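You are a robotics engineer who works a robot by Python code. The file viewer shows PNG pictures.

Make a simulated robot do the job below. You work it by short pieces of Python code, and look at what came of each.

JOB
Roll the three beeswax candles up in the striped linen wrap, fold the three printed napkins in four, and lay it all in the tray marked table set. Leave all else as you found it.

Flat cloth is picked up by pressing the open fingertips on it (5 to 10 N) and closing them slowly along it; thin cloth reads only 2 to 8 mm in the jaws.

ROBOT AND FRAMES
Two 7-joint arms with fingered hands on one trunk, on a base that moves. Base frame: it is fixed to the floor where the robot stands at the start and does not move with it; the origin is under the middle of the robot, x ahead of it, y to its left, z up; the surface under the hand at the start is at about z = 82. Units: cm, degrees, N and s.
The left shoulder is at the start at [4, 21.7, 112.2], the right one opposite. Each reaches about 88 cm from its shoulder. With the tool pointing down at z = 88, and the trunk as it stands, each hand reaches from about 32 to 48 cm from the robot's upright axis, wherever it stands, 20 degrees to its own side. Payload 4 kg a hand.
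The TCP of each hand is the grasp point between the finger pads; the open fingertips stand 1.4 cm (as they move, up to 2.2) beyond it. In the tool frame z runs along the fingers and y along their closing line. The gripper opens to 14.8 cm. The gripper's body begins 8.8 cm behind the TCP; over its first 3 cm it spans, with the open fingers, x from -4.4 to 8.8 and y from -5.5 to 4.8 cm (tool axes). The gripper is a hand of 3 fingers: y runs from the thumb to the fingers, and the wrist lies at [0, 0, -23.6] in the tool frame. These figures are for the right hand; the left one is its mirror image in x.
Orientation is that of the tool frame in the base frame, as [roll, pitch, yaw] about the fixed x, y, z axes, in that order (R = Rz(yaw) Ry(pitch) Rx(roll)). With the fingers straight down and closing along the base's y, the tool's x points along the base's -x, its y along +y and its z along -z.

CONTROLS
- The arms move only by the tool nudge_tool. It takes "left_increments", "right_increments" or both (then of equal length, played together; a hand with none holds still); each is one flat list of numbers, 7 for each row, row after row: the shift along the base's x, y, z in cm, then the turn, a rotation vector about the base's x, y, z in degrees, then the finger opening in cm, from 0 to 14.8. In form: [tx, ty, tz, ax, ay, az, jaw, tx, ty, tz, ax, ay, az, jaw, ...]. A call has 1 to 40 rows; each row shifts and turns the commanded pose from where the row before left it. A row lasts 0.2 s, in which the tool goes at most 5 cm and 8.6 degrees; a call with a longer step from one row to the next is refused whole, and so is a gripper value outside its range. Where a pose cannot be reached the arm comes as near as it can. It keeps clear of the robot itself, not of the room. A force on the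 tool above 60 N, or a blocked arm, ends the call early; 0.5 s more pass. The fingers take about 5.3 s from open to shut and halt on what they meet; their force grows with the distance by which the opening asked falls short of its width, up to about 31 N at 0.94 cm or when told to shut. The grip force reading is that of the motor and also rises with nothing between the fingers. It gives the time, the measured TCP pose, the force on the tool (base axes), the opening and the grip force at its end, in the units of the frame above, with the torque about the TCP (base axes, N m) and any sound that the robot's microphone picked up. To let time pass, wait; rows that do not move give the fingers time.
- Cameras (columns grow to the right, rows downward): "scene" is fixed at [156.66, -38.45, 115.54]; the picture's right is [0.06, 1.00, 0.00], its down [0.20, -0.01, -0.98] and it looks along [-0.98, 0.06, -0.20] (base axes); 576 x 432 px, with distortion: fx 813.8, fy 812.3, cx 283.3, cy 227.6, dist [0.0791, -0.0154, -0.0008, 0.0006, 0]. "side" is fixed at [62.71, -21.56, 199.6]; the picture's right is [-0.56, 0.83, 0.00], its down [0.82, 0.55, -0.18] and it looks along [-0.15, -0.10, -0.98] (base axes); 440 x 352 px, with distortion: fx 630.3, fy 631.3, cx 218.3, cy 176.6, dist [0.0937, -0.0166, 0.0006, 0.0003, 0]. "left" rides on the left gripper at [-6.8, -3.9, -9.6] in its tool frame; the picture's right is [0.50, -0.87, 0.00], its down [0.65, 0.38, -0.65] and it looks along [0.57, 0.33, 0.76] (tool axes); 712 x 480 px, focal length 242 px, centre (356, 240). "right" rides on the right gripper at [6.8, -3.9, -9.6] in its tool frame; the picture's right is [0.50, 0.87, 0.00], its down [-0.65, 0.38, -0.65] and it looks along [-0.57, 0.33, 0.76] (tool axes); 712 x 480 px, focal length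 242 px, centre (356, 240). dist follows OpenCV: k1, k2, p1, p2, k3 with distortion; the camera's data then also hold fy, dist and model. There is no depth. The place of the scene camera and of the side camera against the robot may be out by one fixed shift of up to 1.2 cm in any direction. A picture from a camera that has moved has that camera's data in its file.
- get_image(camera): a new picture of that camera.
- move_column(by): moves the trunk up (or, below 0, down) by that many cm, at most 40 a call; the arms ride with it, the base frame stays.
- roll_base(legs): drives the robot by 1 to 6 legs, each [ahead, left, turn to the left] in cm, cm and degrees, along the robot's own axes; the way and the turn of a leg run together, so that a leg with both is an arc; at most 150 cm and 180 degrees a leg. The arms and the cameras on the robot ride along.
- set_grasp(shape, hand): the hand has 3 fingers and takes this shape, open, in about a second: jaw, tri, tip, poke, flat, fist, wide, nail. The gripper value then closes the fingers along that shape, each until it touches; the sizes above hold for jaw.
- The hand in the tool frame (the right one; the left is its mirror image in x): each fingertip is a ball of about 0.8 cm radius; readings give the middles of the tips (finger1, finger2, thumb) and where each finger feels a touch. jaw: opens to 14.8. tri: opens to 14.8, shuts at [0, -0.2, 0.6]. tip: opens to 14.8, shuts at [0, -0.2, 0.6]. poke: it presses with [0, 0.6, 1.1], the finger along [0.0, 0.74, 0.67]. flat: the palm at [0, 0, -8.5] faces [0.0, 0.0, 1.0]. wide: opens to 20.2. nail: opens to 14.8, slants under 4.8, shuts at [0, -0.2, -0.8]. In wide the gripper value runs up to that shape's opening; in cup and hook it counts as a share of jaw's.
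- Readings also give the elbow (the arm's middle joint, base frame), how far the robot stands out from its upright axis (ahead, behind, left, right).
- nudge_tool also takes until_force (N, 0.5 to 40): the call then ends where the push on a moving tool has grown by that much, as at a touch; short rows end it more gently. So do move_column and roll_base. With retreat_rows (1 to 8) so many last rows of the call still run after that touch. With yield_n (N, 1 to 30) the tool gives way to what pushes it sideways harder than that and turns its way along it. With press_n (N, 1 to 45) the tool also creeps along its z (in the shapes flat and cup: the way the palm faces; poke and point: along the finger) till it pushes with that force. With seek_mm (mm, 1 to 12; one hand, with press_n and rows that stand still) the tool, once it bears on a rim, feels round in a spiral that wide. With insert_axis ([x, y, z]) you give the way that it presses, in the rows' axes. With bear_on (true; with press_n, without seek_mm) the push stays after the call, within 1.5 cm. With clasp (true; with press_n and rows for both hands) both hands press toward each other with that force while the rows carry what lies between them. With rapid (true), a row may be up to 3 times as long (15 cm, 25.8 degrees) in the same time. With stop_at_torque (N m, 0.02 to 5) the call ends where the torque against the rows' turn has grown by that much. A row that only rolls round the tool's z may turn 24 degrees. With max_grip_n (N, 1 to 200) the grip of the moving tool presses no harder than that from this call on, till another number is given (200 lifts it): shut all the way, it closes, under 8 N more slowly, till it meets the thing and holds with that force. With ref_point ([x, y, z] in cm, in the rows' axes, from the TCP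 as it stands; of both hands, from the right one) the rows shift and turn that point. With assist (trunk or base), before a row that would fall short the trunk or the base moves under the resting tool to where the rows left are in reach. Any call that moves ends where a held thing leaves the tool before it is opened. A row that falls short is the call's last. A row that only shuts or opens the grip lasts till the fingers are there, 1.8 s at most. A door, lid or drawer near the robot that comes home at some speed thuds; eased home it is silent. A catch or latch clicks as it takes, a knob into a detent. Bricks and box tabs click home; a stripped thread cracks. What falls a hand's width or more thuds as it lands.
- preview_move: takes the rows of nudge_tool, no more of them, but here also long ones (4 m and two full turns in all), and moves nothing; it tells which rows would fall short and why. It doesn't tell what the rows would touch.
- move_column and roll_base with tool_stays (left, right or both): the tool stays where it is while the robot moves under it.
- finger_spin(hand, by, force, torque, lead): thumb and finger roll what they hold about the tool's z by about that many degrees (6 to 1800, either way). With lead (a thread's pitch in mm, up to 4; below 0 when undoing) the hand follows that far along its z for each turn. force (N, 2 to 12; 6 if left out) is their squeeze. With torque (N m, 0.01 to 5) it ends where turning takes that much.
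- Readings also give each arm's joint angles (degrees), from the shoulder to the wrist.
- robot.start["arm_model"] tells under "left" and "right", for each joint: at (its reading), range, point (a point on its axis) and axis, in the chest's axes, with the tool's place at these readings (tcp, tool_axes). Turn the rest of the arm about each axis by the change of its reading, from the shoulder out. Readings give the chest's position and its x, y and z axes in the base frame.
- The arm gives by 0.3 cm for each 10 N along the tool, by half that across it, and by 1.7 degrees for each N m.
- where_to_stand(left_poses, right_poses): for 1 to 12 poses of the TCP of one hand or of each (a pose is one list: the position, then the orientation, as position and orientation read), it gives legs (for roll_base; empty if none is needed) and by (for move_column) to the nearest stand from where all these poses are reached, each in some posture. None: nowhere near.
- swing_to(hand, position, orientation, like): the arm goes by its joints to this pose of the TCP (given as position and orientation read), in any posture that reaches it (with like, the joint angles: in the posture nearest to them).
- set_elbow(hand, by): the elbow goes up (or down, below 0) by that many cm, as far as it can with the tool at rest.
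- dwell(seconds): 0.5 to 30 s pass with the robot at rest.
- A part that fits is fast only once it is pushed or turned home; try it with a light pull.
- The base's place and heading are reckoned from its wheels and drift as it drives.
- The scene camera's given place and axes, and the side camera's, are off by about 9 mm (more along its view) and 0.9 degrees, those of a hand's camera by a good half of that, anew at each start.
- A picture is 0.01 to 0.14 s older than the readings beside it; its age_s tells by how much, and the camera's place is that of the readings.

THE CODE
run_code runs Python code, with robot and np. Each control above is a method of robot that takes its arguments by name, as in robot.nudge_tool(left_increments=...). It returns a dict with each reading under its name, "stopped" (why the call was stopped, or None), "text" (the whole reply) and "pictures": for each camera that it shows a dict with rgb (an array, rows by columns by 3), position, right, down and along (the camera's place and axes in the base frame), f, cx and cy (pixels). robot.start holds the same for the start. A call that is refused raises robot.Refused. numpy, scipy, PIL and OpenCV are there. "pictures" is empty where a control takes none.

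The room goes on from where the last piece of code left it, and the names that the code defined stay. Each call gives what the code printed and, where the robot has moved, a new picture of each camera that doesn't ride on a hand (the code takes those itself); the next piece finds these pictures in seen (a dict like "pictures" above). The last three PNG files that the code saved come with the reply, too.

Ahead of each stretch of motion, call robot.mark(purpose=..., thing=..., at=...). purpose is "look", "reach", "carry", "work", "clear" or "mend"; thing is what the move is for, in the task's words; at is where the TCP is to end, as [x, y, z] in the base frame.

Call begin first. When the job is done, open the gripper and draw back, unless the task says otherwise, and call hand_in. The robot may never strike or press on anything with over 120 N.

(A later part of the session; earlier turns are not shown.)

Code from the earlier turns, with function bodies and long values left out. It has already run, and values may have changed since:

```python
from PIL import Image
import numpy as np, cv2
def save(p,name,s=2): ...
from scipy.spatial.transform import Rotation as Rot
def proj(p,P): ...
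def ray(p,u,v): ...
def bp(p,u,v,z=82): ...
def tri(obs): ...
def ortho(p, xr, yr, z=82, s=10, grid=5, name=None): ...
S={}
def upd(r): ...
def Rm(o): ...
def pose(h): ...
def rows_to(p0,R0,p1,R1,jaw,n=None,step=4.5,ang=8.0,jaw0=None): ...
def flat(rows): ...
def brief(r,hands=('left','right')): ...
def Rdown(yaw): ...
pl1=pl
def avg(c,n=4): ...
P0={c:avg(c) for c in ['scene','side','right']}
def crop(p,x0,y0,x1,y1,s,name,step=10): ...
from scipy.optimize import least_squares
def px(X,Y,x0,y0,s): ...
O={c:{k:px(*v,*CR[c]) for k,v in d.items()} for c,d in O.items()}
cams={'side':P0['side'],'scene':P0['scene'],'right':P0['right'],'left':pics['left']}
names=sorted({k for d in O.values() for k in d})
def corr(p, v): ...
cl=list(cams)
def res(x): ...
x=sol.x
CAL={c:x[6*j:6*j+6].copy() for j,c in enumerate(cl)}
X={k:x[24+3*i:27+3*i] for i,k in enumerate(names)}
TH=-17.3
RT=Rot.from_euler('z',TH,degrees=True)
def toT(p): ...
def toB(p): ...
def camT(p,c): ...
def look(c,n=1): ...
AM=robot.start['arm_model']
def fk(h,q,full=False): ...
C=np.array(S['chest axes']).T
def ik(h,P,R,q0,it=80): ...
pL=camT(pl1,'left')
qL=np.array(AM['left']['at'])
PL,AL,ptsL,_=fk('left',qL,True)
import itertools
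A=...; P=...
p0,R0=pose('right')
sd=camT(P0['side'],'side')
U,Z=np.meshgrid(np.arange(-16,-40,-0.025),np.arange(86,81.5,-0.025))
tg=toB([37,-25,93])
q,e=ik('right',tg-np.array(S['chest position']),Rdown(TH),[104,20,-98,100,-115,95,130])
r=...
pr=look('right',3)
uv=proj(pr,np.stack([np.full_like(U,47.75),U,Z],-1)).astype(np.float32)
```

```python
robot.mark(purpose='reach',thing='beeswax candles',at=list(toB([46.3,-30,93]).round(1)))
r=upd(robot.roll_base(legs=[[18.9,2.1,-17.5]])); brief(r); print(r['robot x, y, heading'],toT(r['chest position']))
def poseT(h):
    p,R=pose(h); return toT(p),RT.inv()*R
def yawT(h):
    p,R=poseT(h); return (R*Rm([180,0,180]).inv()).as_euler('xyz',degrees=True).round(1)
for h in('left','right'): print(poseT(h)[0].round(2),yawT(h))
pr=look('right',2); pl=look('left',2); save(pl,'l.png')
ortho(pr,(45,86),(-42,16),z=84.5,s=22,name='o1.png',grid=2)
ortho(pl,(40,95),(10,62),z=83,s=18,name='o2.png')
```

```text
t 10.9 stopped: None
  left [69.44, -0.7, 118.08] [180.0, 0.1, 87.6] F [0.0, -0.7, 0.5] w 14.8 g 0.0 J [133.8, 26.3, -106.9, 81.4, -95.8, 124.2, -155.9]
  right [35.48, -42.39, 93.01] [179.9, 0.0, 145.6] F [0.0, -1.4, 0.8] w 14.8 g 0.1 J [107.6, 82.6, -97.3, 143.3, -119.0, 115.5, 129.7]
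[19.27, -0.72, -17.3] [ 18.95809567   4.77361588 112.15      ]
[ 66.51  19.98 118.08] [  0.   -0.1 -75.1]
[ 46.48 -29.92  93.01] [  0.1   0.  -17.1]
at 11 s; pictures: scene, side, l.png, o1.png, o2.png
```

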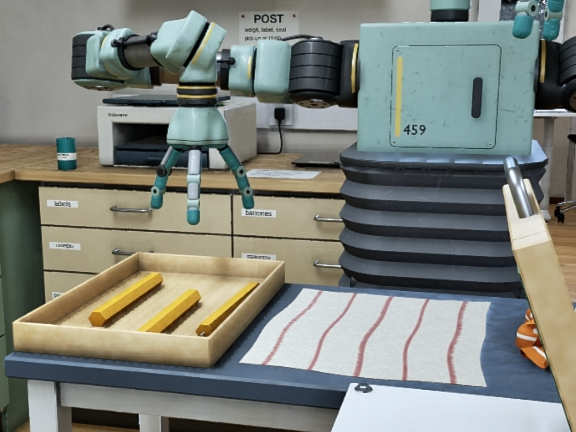

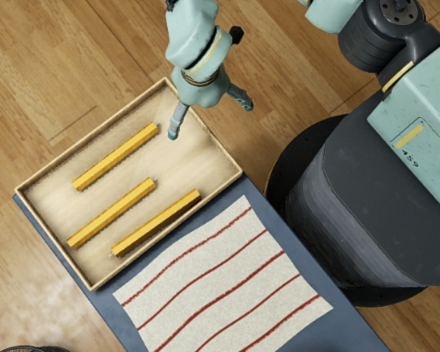

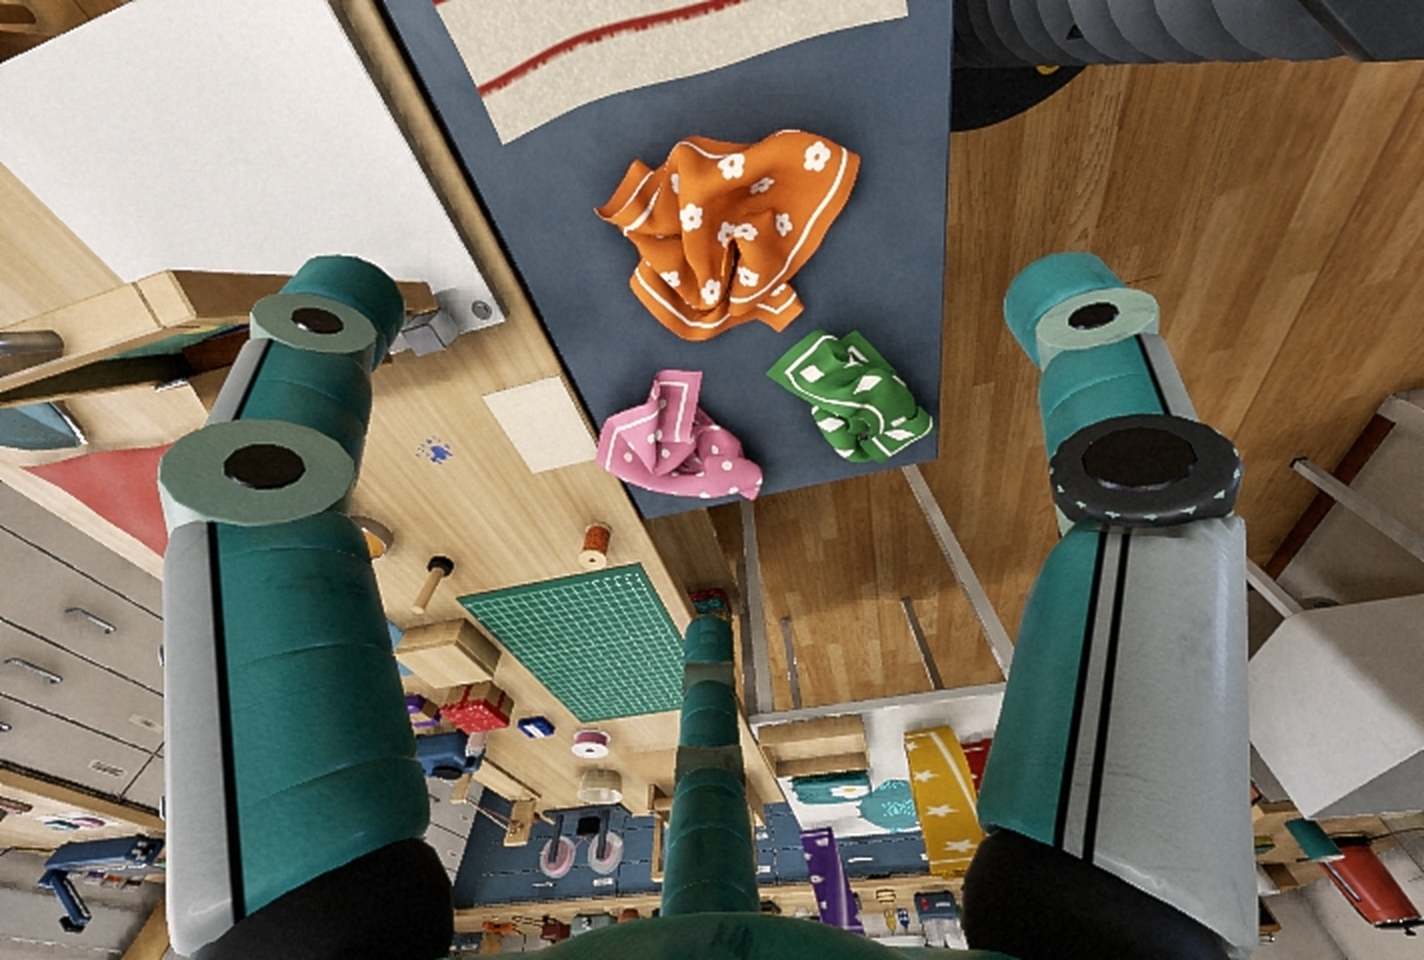

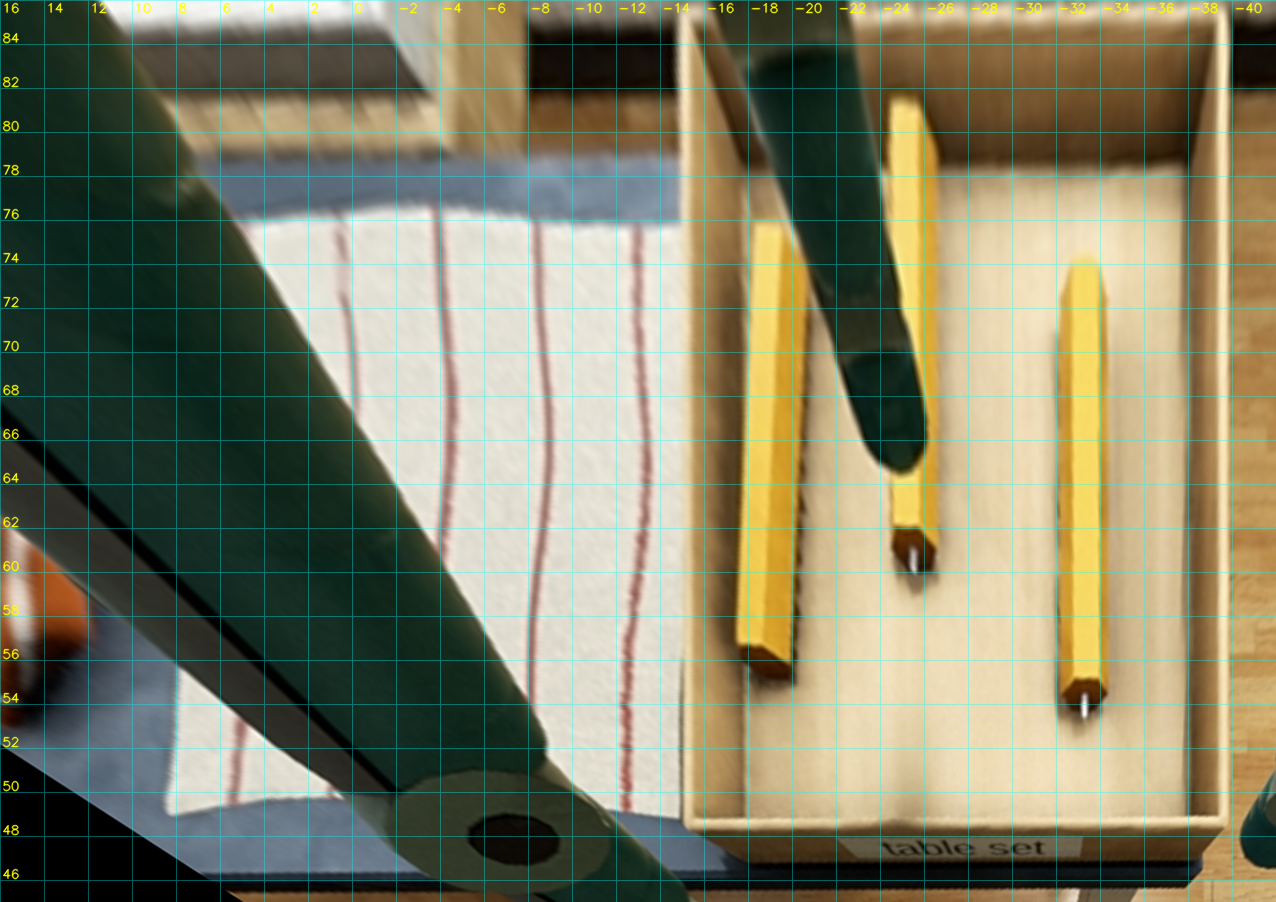

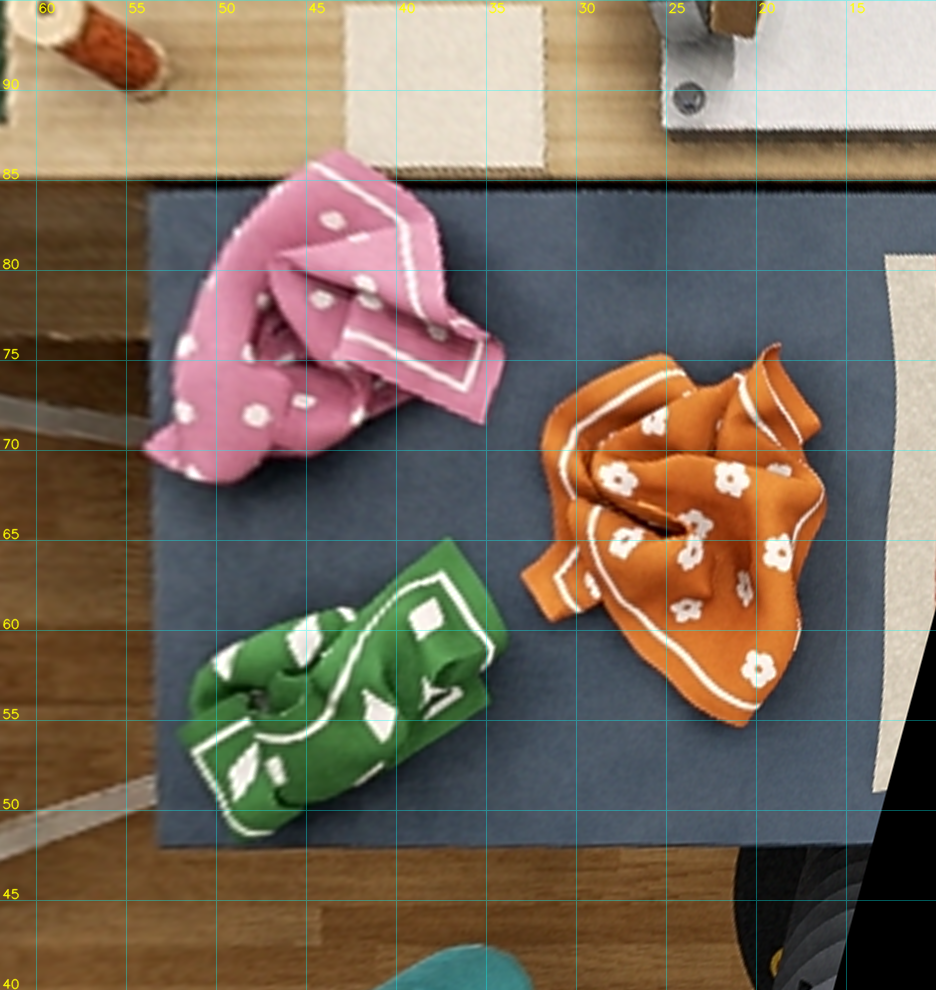

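```python
from scipy.interpolate import PchipInterpolator
def RD(yaw,tw=0,tu=0):
    # tool down with this yaw; tw: wrist leans to +w (away), tu: wrist leans to +u (left), degrees
    return Rot.from_rotvec([-tu,tw,0],degrees=True)*Rdown(yaw)
JAW={'left':14.8,'right':14.8}
def plan(keys,step=3.3,ang=6.5,ns=None,lin=False):
    # keys: {hand:[(pos,R,jaw),...]} in the table frame; same count for both hands
    K={}
    for h,ks in keys.items():
        p,R=poseT(h); L=[(p,R,JAW[h])]
        for k in ks: L.append((L[-1][0] if k[0] is None else np.array(k[0],float), L[-1][1] if k[1] is None else k[1], L[-1][2] if k[2] is None else k[2]))
        K[h]=L
    m=len(L)-1; N=[]
    for i in range(m):
        n=1
        for h,L in K.items():
            n=max(n,np.linalg.norm(L[i+1][0]-L[i][0])/step,np.degrees((L[i+1][1]*L[i][1].inv()).magnitude())/ang)
        n=int(np.ceil(n-1e-6))
        if ns is not None and ns[i]: n=ns[i]
        N.append(n)
    T=np.r_[0,np.cumsum(N)]; out={}
    for h,L in K.items():
        Ps=np.array([k[0] for k in L]); t=np.arange(T[-1]+1)
        P=np.stack([np.interp(t,T,Ps[:,j]) for j in range(3)],1) if (lin or m==1) else PchipInterpolator(T,Ps)(t)
        rows=[]
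        for i in range(m):
            rv=toB((L[i+1][1]*L[i][1].inv()).as_rotvec(degrees=True))/N[i]
            for j in range(T[i],T[i+1]): rows.append(list(toB(P[j+1]-P[j]))+list(rv)+[L[i+1][2]])
        out[h]=rows
    return out
def st(r=None,hands=('left','right')):
    if r is not None: print('t',r.get('t'),'stopped:',r.get('stopped'), r.get('sound',''))
    for h in hands:
        print(' ',h,poseT(h)[0].round(2),yawT(h),'F',toT(S[h+'_contact_force']).round(1),'w',S[h+'_width'],'g',S[h+'_grasp_force'],'J',np.round(S[h+'_joint angles']).astype(int).tolist())
KNOWN=set(robot.start.keys())
def go(keys,step=3.3,ang=6.5,ns=None,lin=False,dry=False,quiet=False,**kw):
    rows=plan(keys,step,ang,ns,lin); n=len(next(iter(rows.values())))
    for h,rs in rows.items():
        a=np.array(rs); assert np.linalg.norm(a[:,:3],axis=1).max()<5 and np.linalg.norm(a[:,3:6],axis=1).max()<8.6,(np.linalg.norm(a[:,:3],axis=1).max(),np.linalg.norm(a[:,3:6],axis=1).max())
    assert n<=40,n
    args={h+'_increments':flat(rs) for h,rs in rows.items()}
    pv=robot.preview_move(**args)['text']
    if dry or not pv.startswith('every row is in reach'):
        print(n,'rows;',pv)
        if dry: return
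        raise RuntimeError('not in reach')
    r=upd(robot.nudge_tool(**args,**kw))
    for h,rs in rows.items(): JAW[h]=rs[-1][6]
    if not quiet:
        st(r,list(rows))
        ex={k:v for k,v in r.items() if k not in KNOWN}
        if ex: print('  ',ex)
    return r
def mark(purpose,thing,atT): robot.mark(purpose=purpose,thing=thing,at=[float(v) for v in toB(atT).round(1)])
def tipsT(h):
    p,R=poseT(h); return p+R.apply(np.array(S[h+'_fingertips']))
mark('reach','beeswax candle',[71.4,-24.7,88])
r=go({'right':[([62,-26,92],RD(-4),6.0),([71.4,-24.7,88],RD(0),6.0)],
      'left':[([59,21,108],RD(20),6.0),([54,20,102],RD(60),6.0)]},ns=[12,5],ang=8)
print(r['text'])
pr=look('right',2); sc=look('scene',2); save(pr,'r.png'); crop(sc,60,150,300,380,5,'a.png')
```

```text
t 15.5 stopped: None 
  right [ 71.45 -24.66  87.96] [ 0.  -0.2 -0.3] F [ 0.3 -0.3  0.4] w 6.08 g 0.1 J [96, 48, -100, 93, -118, 101, 104]
  left [ 53.99  20.09 102.08] [ 0.3 -0.1 59.8] F [ 0.4 -0.6  1. ] w 5.88 g 0.0 J [114, 40, -90, 128, -102, 110, 22]
   {"left joints allow a turn about the tool's z of": [190.0, -170.0], "right joints allow a turn about the tool's z of": [90.0, -280.0]}
t: 15.5
left_position: [57.52, 3.13, 102.08]
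left_orientation: [179.7, 0.1, -137.5]
left_contact_force: [0.2, -0.7, 1.0]
left_ft_torque: [0.12, 0.04, 0.01]
left_width: 5.88
left_grasp_force: 0.0
left_shape: jaw
left_fingertips: [[-3.29, 1.86, 0.58], [3.24, 1.87, 0.61], [0.06, -3.73, 0.59]]
left_joint angles: [114.1, 40.0, -90.4, 128.2, -102.0, 110.4, 22.3]
left_elbow: [61.9, 30.7, 124.4]
right_position: [60.89, -44.79, 87.96]
right_orientation: [-180.0, 0.2, 162.4]
right_contact_force: [0.2, -0.4, 0.4]
right_ft_torque: [0.06, 0.03, 0.01]
right_width: 6.08
right_grasp_force: 0.1
right_shape: jaw
right_fingertips: [[3.2, 1.89, 0.65], [-3.2, 1.82, 0.62], [0.02, -3.82, 0.61]]
right_joint angles: [96.0, 48.1, -100.1, 93.4, -117.9, 101.0, 103.9]
right_elbow: [34.5, -54.7, 114.5]
left joints allow a turn about the tool's z of: [190.0, -170.0]
right joints allow a turn about the tool's z of: [90.0, -280.0]
trunk travel left (down, up): [-29.3, 21.3]
robot x, y, heading: [19.26, -0.72, -17.3]
stands out: [60.0, 28.0, 49.0, 54.0]
chest position: [19.69, -1.06, 112.16]
chest axes: [[0.955, -0.2966, -0.0043], [0.2966, 0.955, 0.0005], [0.004, -0.0018, 1.0]]
at 16 s; pictures: scene, side, r.png, a.png
```

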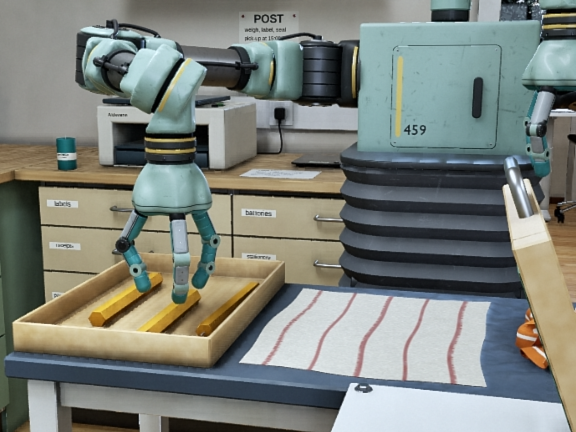

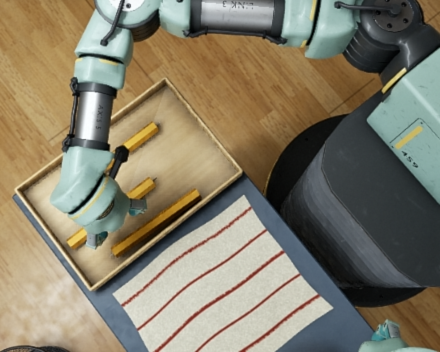

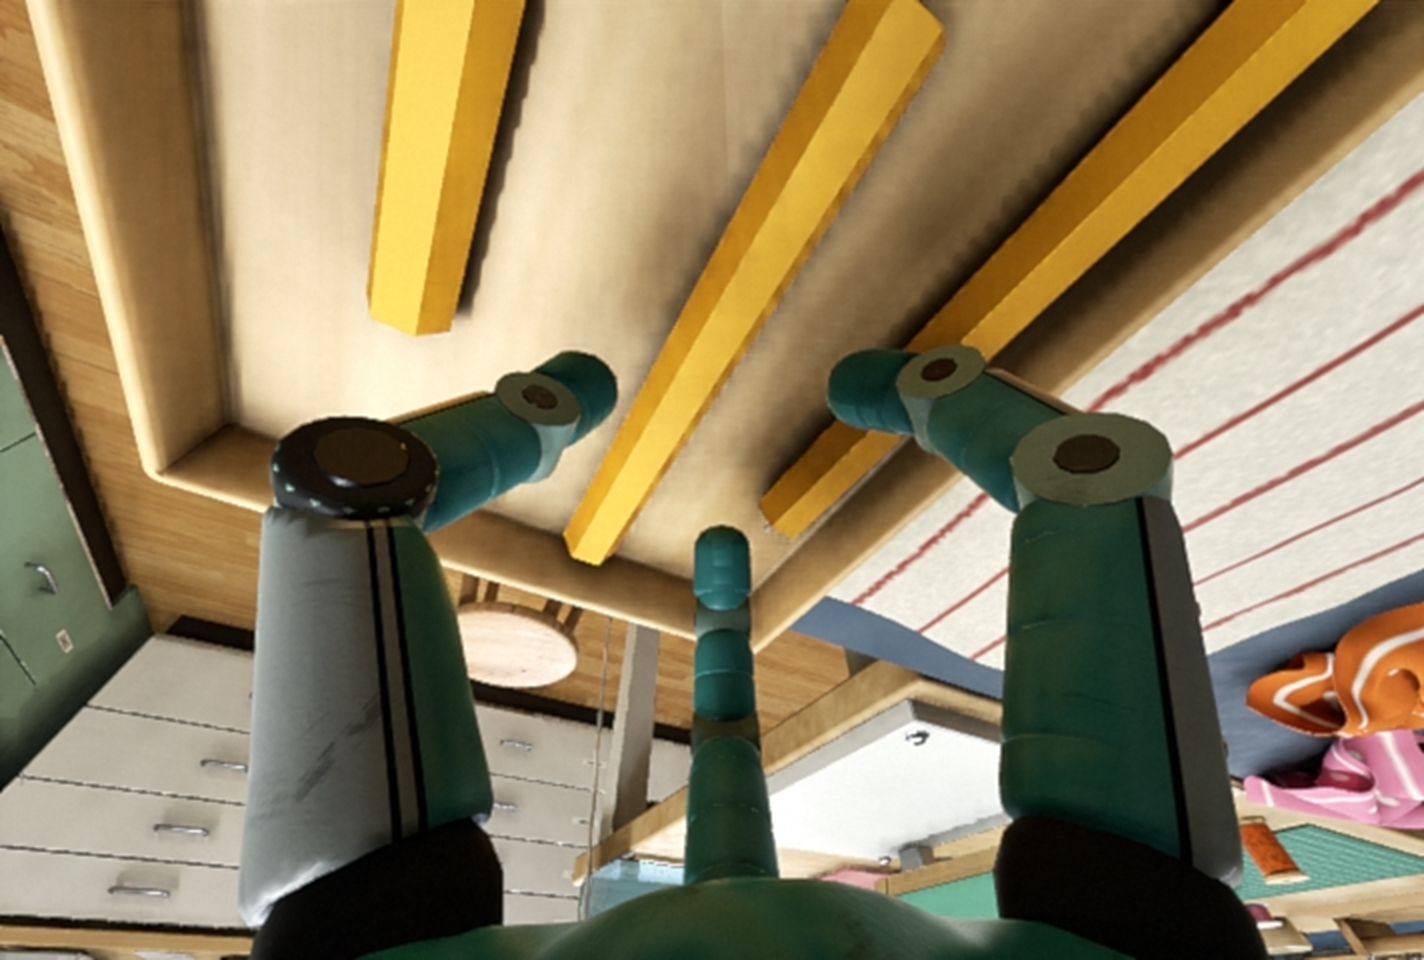

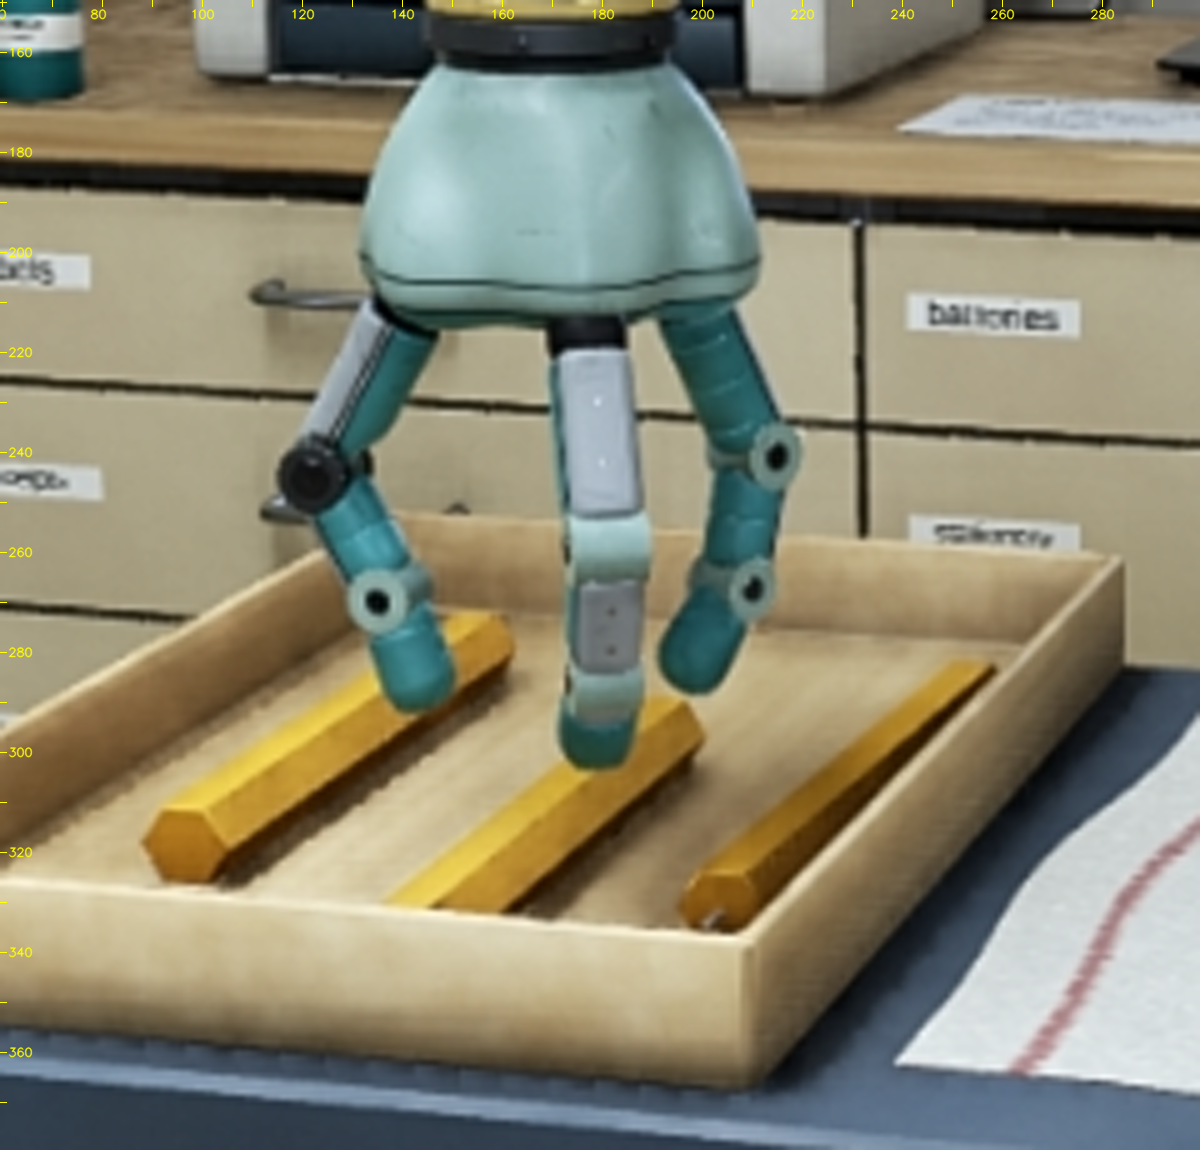

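```python
im=ortho(pr,(56,86),(-42,-12),z=84.55,s=30,grid=2)
def dot(im,P,xr,yr,s,col=(255,0,0),r=4):
    cv2.circle(im,(int((yr[1]-P[1])*s),int((xr[1]-P[0])*s)),r,col,2)
for t in tipsT('right'): dot(im,t,(56,86),(-42,-12),30,r=24)
Image.fromarray(im).save('o1.png')
print(proj(sc,tipsT('right')),proj(pr,tipsT('right'))*2)
```

```text
[[195.48032359 283.3156722 ]
 [176.48951196 297.31651786]
 [142.32465389 286.70282361]] [[843.00153934 383.21428349]
 [708.45734049 539.8374362 ]
 [570.19802255 381.03292543]]
at 16 s; pictures: o1.png
```

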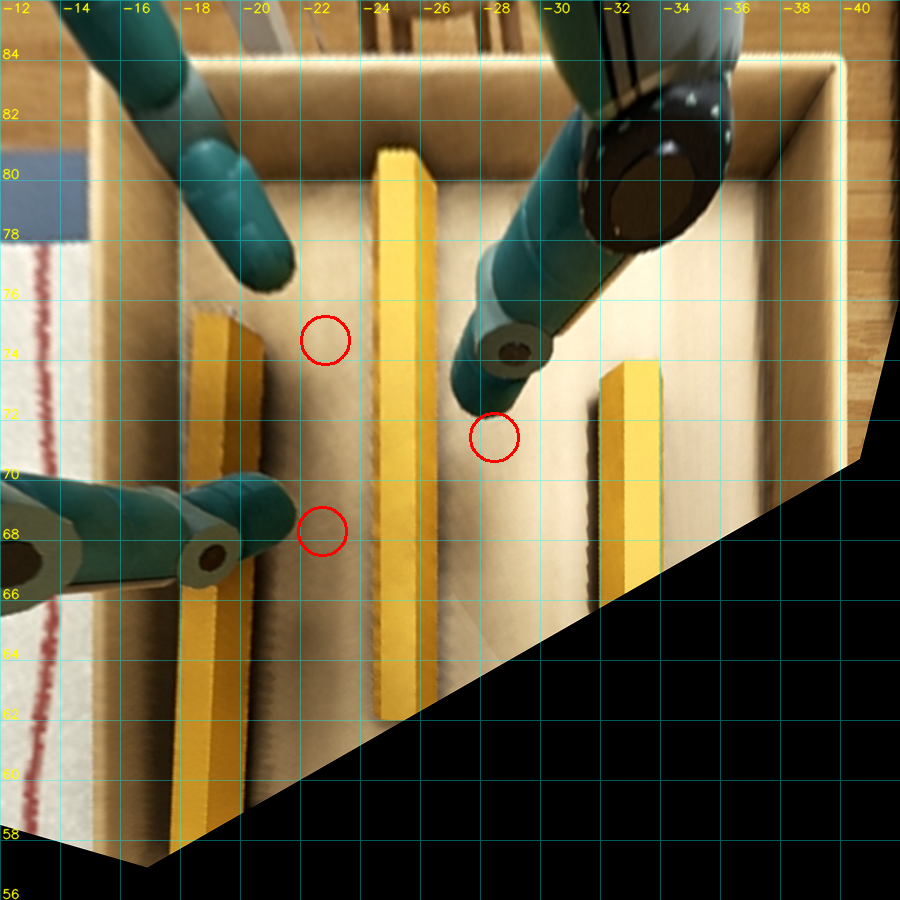

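```python
rawR=avg('right',2); rawL=avg('left',2); rawS=avg('scene',2)
save(rawL,'l.png'); crop(rawR,240,150,480,320,6,'a.png'); crop(rawL,240,150,480,320,6,'b.png')
print(proj(camT(rawL,'left'),tipsT('left')))
```

```text
[[284.93502777 194.00412693]
 [354.06227094 272.98892137]
 [421.6598684  195.8078133 ]]
at 16 s; pictures: l.png, a.png, b.png
```

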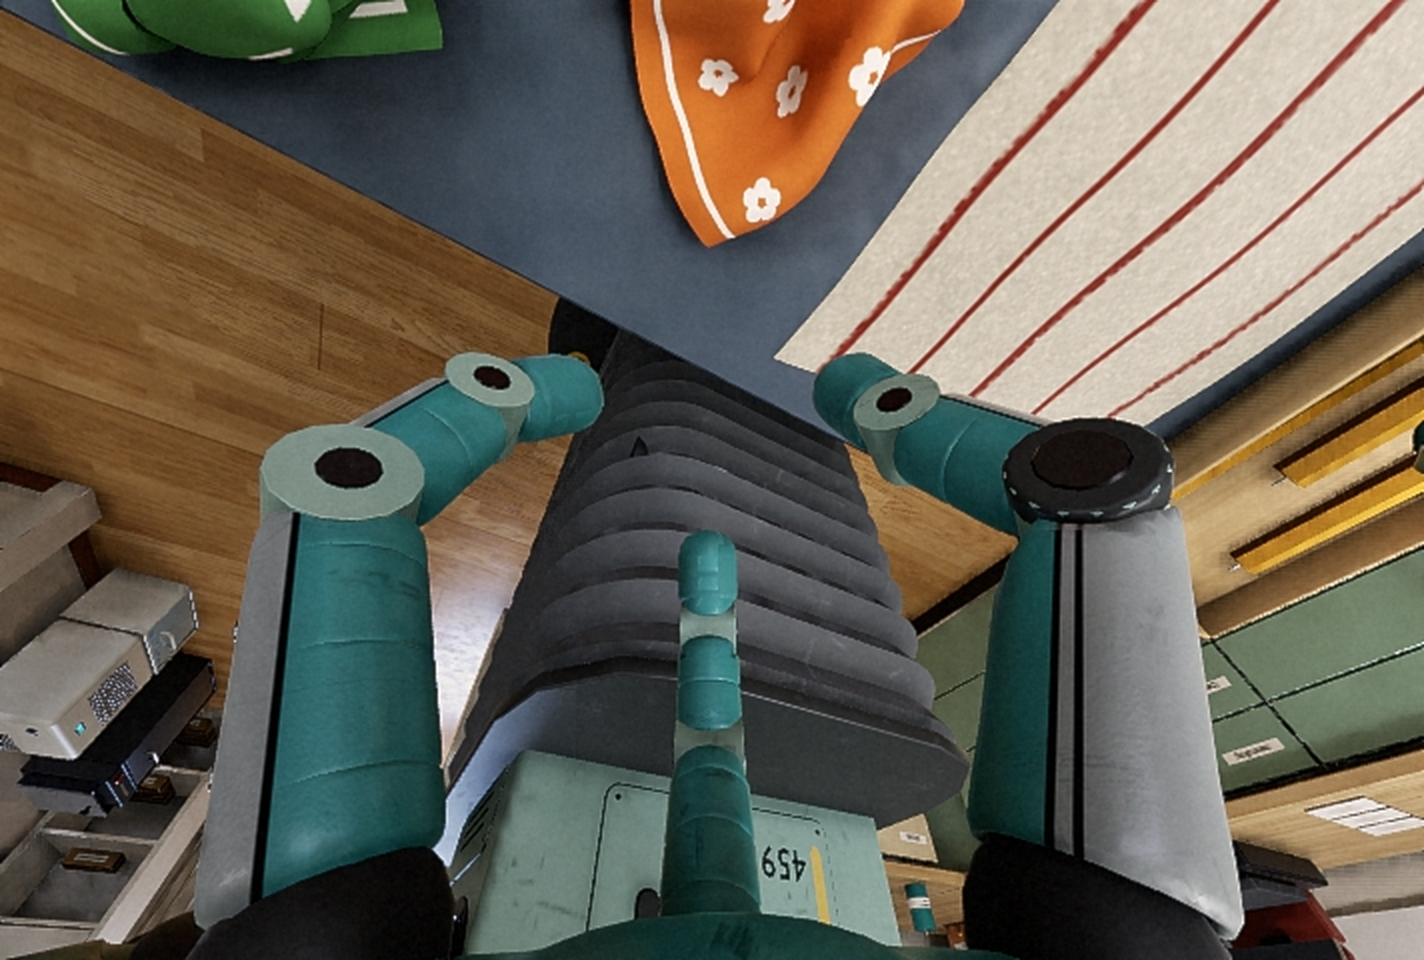

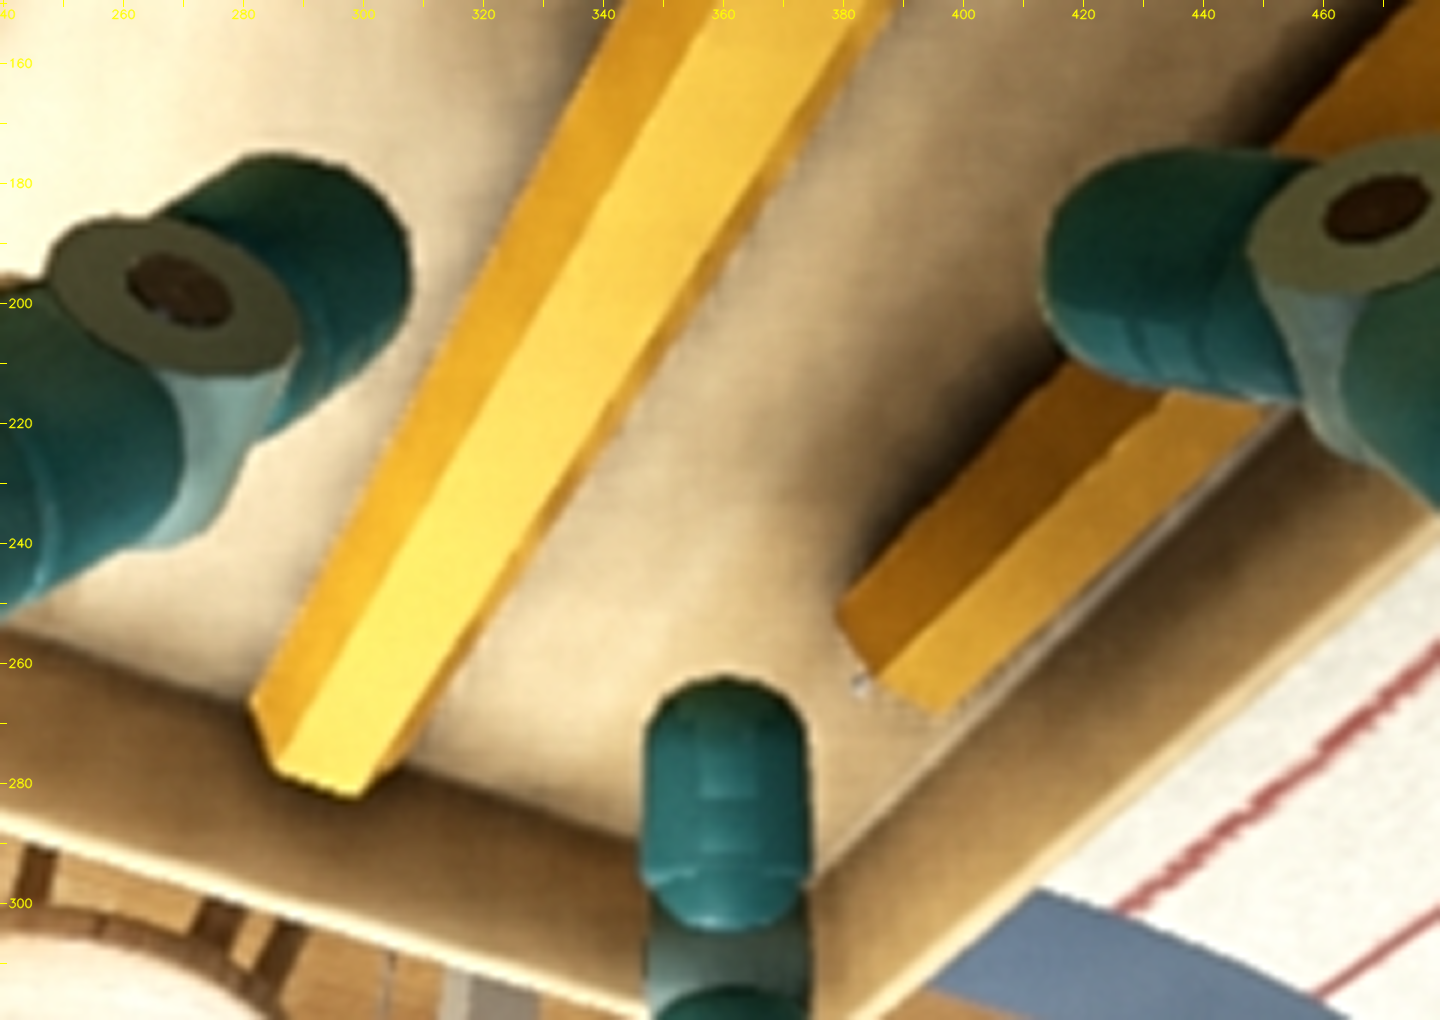

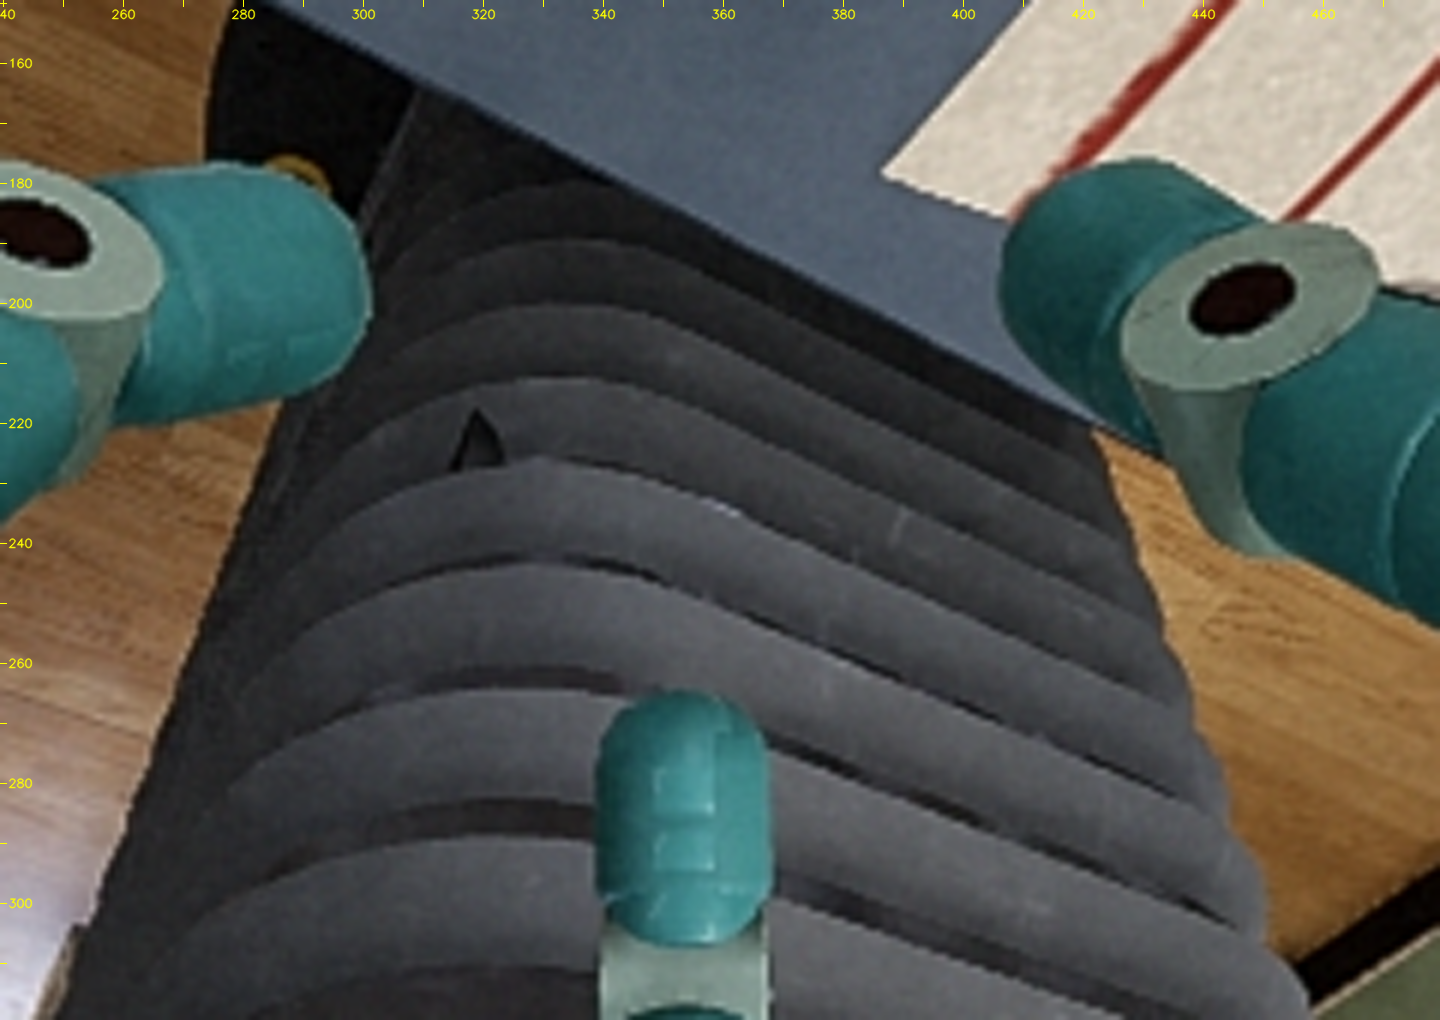

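```python
tipsB={h:toB(tipsT(h)) for h in('left','right')}
post=[('right',rawR,{'c3f':px(393,328,0,0,2),'c2f':px(320,787,240,150,6),'c1f':px(910,698,240,150,6),'tFR':px(152,478,0,0,2),'tFL':px(757,655,0,0,2),'wFR':None}),
      ('left',rawL,{'wNL':px(880,174,240,150,6),'s4':px(916,373,0,0,2),'s3':px(975,396,0,0,2)})]
fix=[('right',rawR,tipsB['right'],[(431.8,193.2),(360.7,275.5),(290.0,193.3)]),('left',rawL,tipsB['left'],[(282.8,195.7),(353.3,278.2),(424.5,194.2)]),('scene',rawS,tipsB['right'],[(198.5,280.9),(178.9,295.9),(142.9,284.7)])]
def odo(p,o):
    q=dict(p);R=Rot.from_euler('z',o[2],degrees=True)
    q['position']=R.apply(p['position'])+[o[0],o[1],0]
    for k in('right','down','along'): q[k]=R.apply(p[k])
    return q
def res2(x):
    o=x[-6:-3]; out=list(o/[0.5,0.5,0.4])
    X={k:x[24+3*i:27+3*i] for i,k in enumerate(names)}; V={c:x[6*j:6*j+6] for j,c in enumerate(cl)}
    for c in cl:
        v=V[c]; q=corr(cams[c] if c in('side','scene') else odo(cams[c],o),v)
        for k,uv in O[c].items(): out+=list((proj(q,X[k])-uv)/0.6)
        sp,sr=(0.8,0.55) if c in('side','scene') else (0.3,0.35)
        out+=list(v[:3]/sp)+list(v[3:]/sr)
    for c,p,d in post:
        for k,uv in d.items():
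            if uv: out+=list((proj(corr(p,V[c]),X[k])-uv)/0.8)
    for c,p,P,uv in fix: out+=list(((proj(corr(p,V[c]),P)-np.array(uv))/(1.0 if c=='scene' else 2.0)).ravel())
    for k in names:
        if k[0] in 'wsf': out.append((X[k][2]-x[-3])/0.05)
        if k[0]=='t': out.append((X[k][2]-x[-2])/0.05)
        if k[0]=='c': out.append((X[k][2]-x[-1])/0.05)
    return np.array(out)
sol=least_squares(res2,np.r_[x[:-3],0,0,0,x[-3:]],loss='soft_l1'); x2=sol.x
CAL={c:x2[6*j:6*j+6].copy() for j,c in enumerate(cl)}
print({c:v.round(2) for c,v in CAL.items()},x2[-6:].round(2),np.abs(sol.fun).max(),sol.cost)
XT={k:toT(x2[24+3*i:27+3*i]) for i,k in enumerate(names)}
for k in names: print(k,XT[k].round(2))
```

```text
{'side': array([ 0.18, -0.29, -0.42,  0.12,  0.23, -0.57]), 'scene': array([ 0.4 ,  0.65, -0.42, -0.15,  0.6 , -0.2 ]), 'right': array([-0.38,  0.08,  0.16,  0.1 ,  0.67,  0.32]), 'left': array([ 0.2 , -0.11,  0.13,  0.18,  0.04,  0.13])} [ 0.2  -0.16  0.14 82.1  85.37 84.37] 26.6645234464697 120.96334996446664
c1f [ 75.71 -19.24  84.35]
c1n [ 57.04 -18.45  84.37]
c2f [ 81.15 -25.35  84.38]
c2n [ 62.27 -25.55  84.36]
c3f [ 74.17 -33.59  84.37]
c3n [ 55.55 -33.67  84.37]
f1 [ 80.46 -10.91  82.08]
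f2 [80.78 -5.78 82.11]
f3 [81.33 -0.67 82.12]
s1 [ 50.7  -10.31  82.09]
s2 [51.14 -5.28 82.12]
s3 [51.15 -0.19 82.09]
s4 [51.47  4.89 82.11]
s5 [51.13  9.98 82.11]
tFL [ 82.68 -16.26  85.38]
tFR [ 82.86 -39.4   85.35]
tNL [ 48.15 -16.32  85.36]
tNR [ 48.29 -39.49  85.38]
wFL [80.74 12.52 82.1 ]
wFR [ 80.6  -13.73  82.09]
wNL [50.46 13.26 82.11]
wNR [ 50.25 -13.07  82.08]
at 16 s; pictures: none, as the robot has not moved
```

```python
mark('reach','beeswax candle',[71.7,-24.75,83.9])
r=go({'right':[([71.7,-24.75,84.6],RD(0.5),5.2),([71.7,-24.75,83.5],None,5.2)]},ns=[3,4],until_force=3,lin=True)
p,_=poseT('right'); ZF=p[2]
r=go({'right':[(p+[0,0,0.15],None,2.6),(None,None,2.6)]},ns=[1,6],max_grip_n=10)
print(r['text'])
pr=look('right',1); save(pr,'r.png')
```

```text
t 18.3 stopped: stopped in row 7 (right hand): the force on the tool changed by as much as was asked; the commanded pose now lies on the row's line, as far along as the tool got 
  right [ 71.7  -24.73  83.97] [0.  0.  0.7] F [ 0.  -1.5  0.5] w 5.26 g 0.0 J [91, 48, -100, 92, -119, 97, 104]
   {"right joints allow a turn about the tool's z of": [90.0, -280.0], 'stopped in row 7 (right hand)': "the force on the tool changed by as much as was asked; the commanded pose now lies on the row's line, as far along as the tool got"}
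t 19.7 stopped: None 
  right [ 71.71 -24.77  84.21] [ 0.  -0.1  0.7] F [ 0.6 -1.4  2.6] w 2.96 g 10.4 J [91, 48, -100, 92, -119, 97, 104]
   {'left_mean force': [0.1, -0.95, 0.89], 'right_mean force': [0.04, -1.12, 1.09], 'right_touch': [[1.2, 0.51, 0.49], [-1.25, 0.4, 0.53], [0.03, -1.74, 0.65]], "right joints allow a turn about the tool's z of": [90.0, -280.0]}
t: 19.7
left_position: [57.52, 3.15, 102.09]
left_orientation: [179.7, 0.1, -137.5]
left_contact_force: [0.1, -1.3, 0.8]
left_mean force: [0.1, -0.95, 0.89]
left_ft_torque: [0.22, 0.02, 0.0]
left_width: 5.88
left_grasp_force: 0.1
left_shape: jaw
left_fingertips: [[-3.29, 1.86, 0.58], [3.24, 1.87, 0.61], [0.06, -3.73, 0.59]]
left_joint angles: [114.1, 40.0, -90.4, 128.2, -102.0, 110.4, 22.3]
left_elbow: [61.9, 30.7, 124.4]
right_position: [61.1, -44.97, 84.21]
right_orientation: [180.0, 0.1, 163.4]
right_contact_force: [0.2, -1.5, 2.6]
right_mean force: [0.04, -1.12, 1.09]
right_ft_torque: [0.18, 0.03, 0.01]
right_width: 2.96
right_grasp_force: 10.4
right_shape: jaw
right_fingertips: [[1.2, 0.99, 0.33], [-1.25, 0.96, 0.31], [0.04, -2.17, 0.44]]
right_touch: [[1.2, 0.51, 0.49], [-1.25, 0.4, 0.53], [0.03, -1.74, 0.65]]
right_joint angles: [91.4, 47.6, -100.0, 91.9, -119.0, 96.9, 104.1]
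right_elbow: [34.8, -54.5, 112.4]
right joints allow a turn about the tool's z of: [90.0, -280.0]
trunk travel left (down, up): [-29.3, 21.3]
robot x, y, heading: [19.26, -0.72, -17.3]
stands out: [59.0, 28.0, 49.0, 54.0]
chest position: [19.68, -1.04, 112.16]
chest axes: [[0.955, -0.2967, -0.0042], [0.2967, 0.955, 0.0004], [0.0039, -0.0016, 1.0]]
at 20 s; pictures: scene, side, r.png
```

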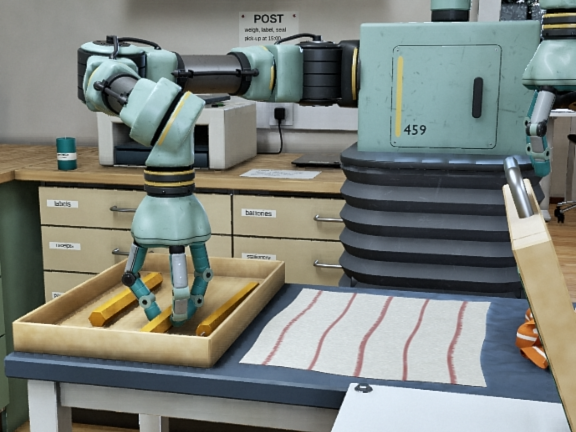

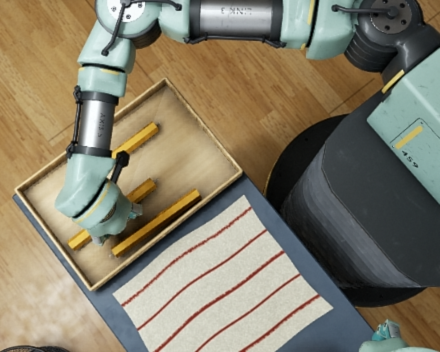

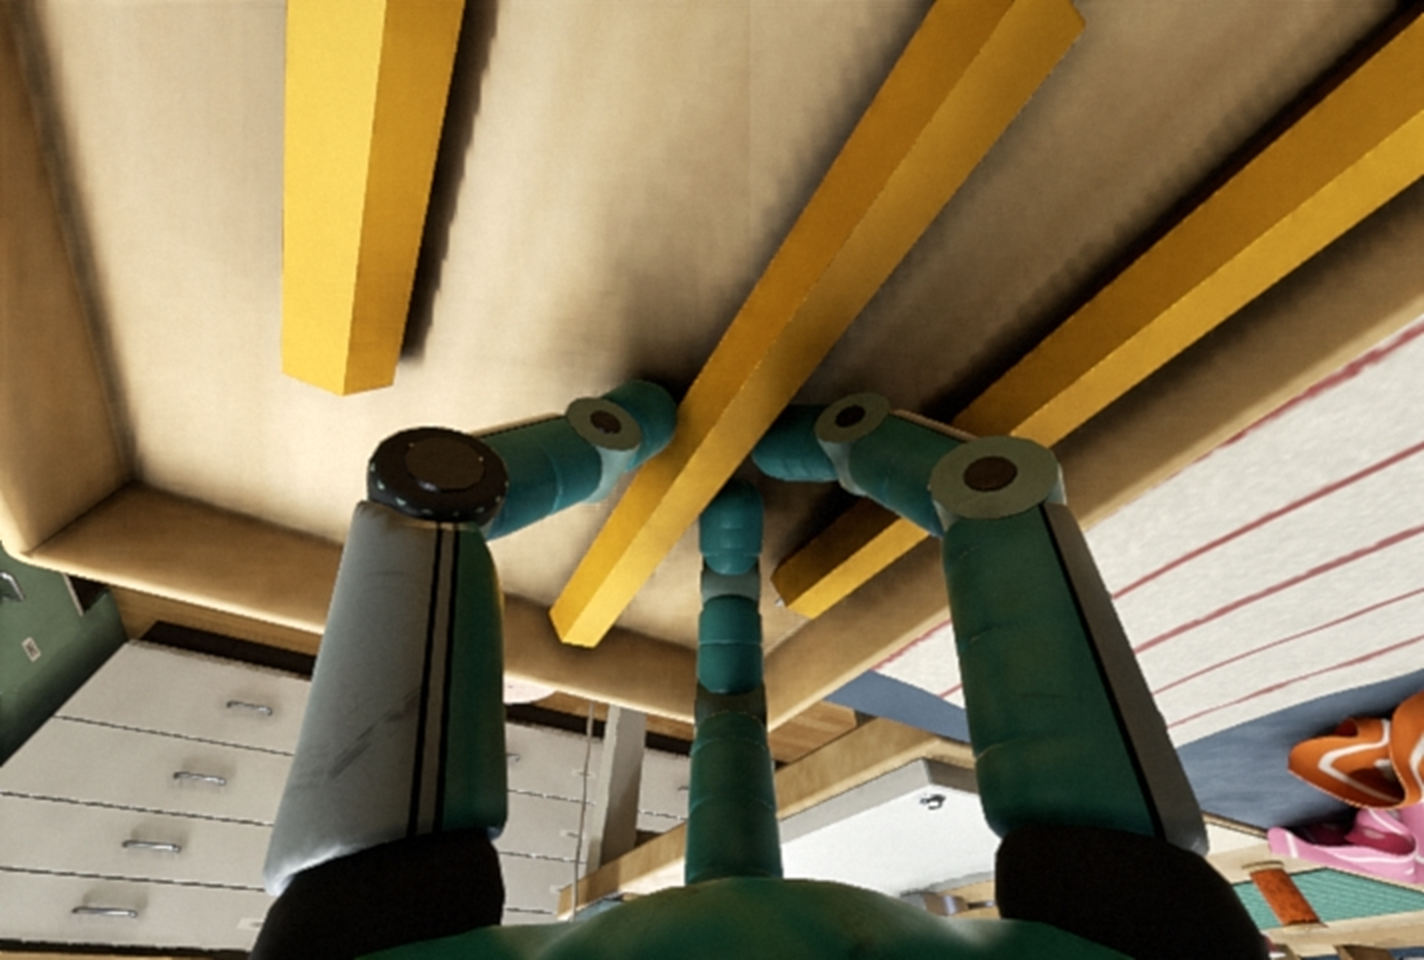

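```python
mark('carry','beeswax candle',[63.4,0,84])
r=go({'right':[([71.2,-24.3,88.2],RD(1),2.6),([67,-13,90],RD(45),2.6),([63.4,0,87],RD(90),2.6),([63.4,0,85],None,2.6)]},ns=[3,6,6,2],ang=8)
r=go({'right':[([63.4,0,83.5],None,2.6)]},ns=[5],until_force=3)
pr=look('right',1); save(pr,'r.png'); sc=look('scene',2); crop(sc,240,220,520,400,5,'a.png')
```

```text
t 24.5 stopped: None 
  right [ 6.342e+01 -5.000e-02  8.496e+01] [ 0.1  0.2 90. ] F [ 0.4 -0.8 -0.7] w 2.92 g 10.2 J [95, 21, -103, 107, -117, 94, 57]
   {'right_touch': [[1.12, 0.39, 0.51], [-1.22, 0.38, 0.4], [-0.02, -1.7, 0.61]], "right joints allow a turn about the tool's z of": [140.0, -230.0]}
t 26.2 stopped: stopped in row 5 (right hand): the force on the tool changed by as much as was asked; the commanded pose now lies on the row's line, as far along as the tool got 
  right [63.44 -0.   83.84] [ 0.2  0.2 90. ] F [ 0.4  0.  -0.2] w 2.92 g 9.8 J [94, 20, -103, 106, -118, 93, 58]
   {'right_touch': [[1.08, 0.42, 0.49], [-1.08, 0.35, 0.44], [0.04, -1.72, 0.6]], "right joints allow a turn about the tool's z of": [140.0, -230.0], 'stopped in row 5 (right hand)': "the force on the tool changed by as much as was asked; the commanded pose now lies on the row's line, as far along as the tool got"}
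at 26 s; pictures: scene, side, r.png, a.png
```

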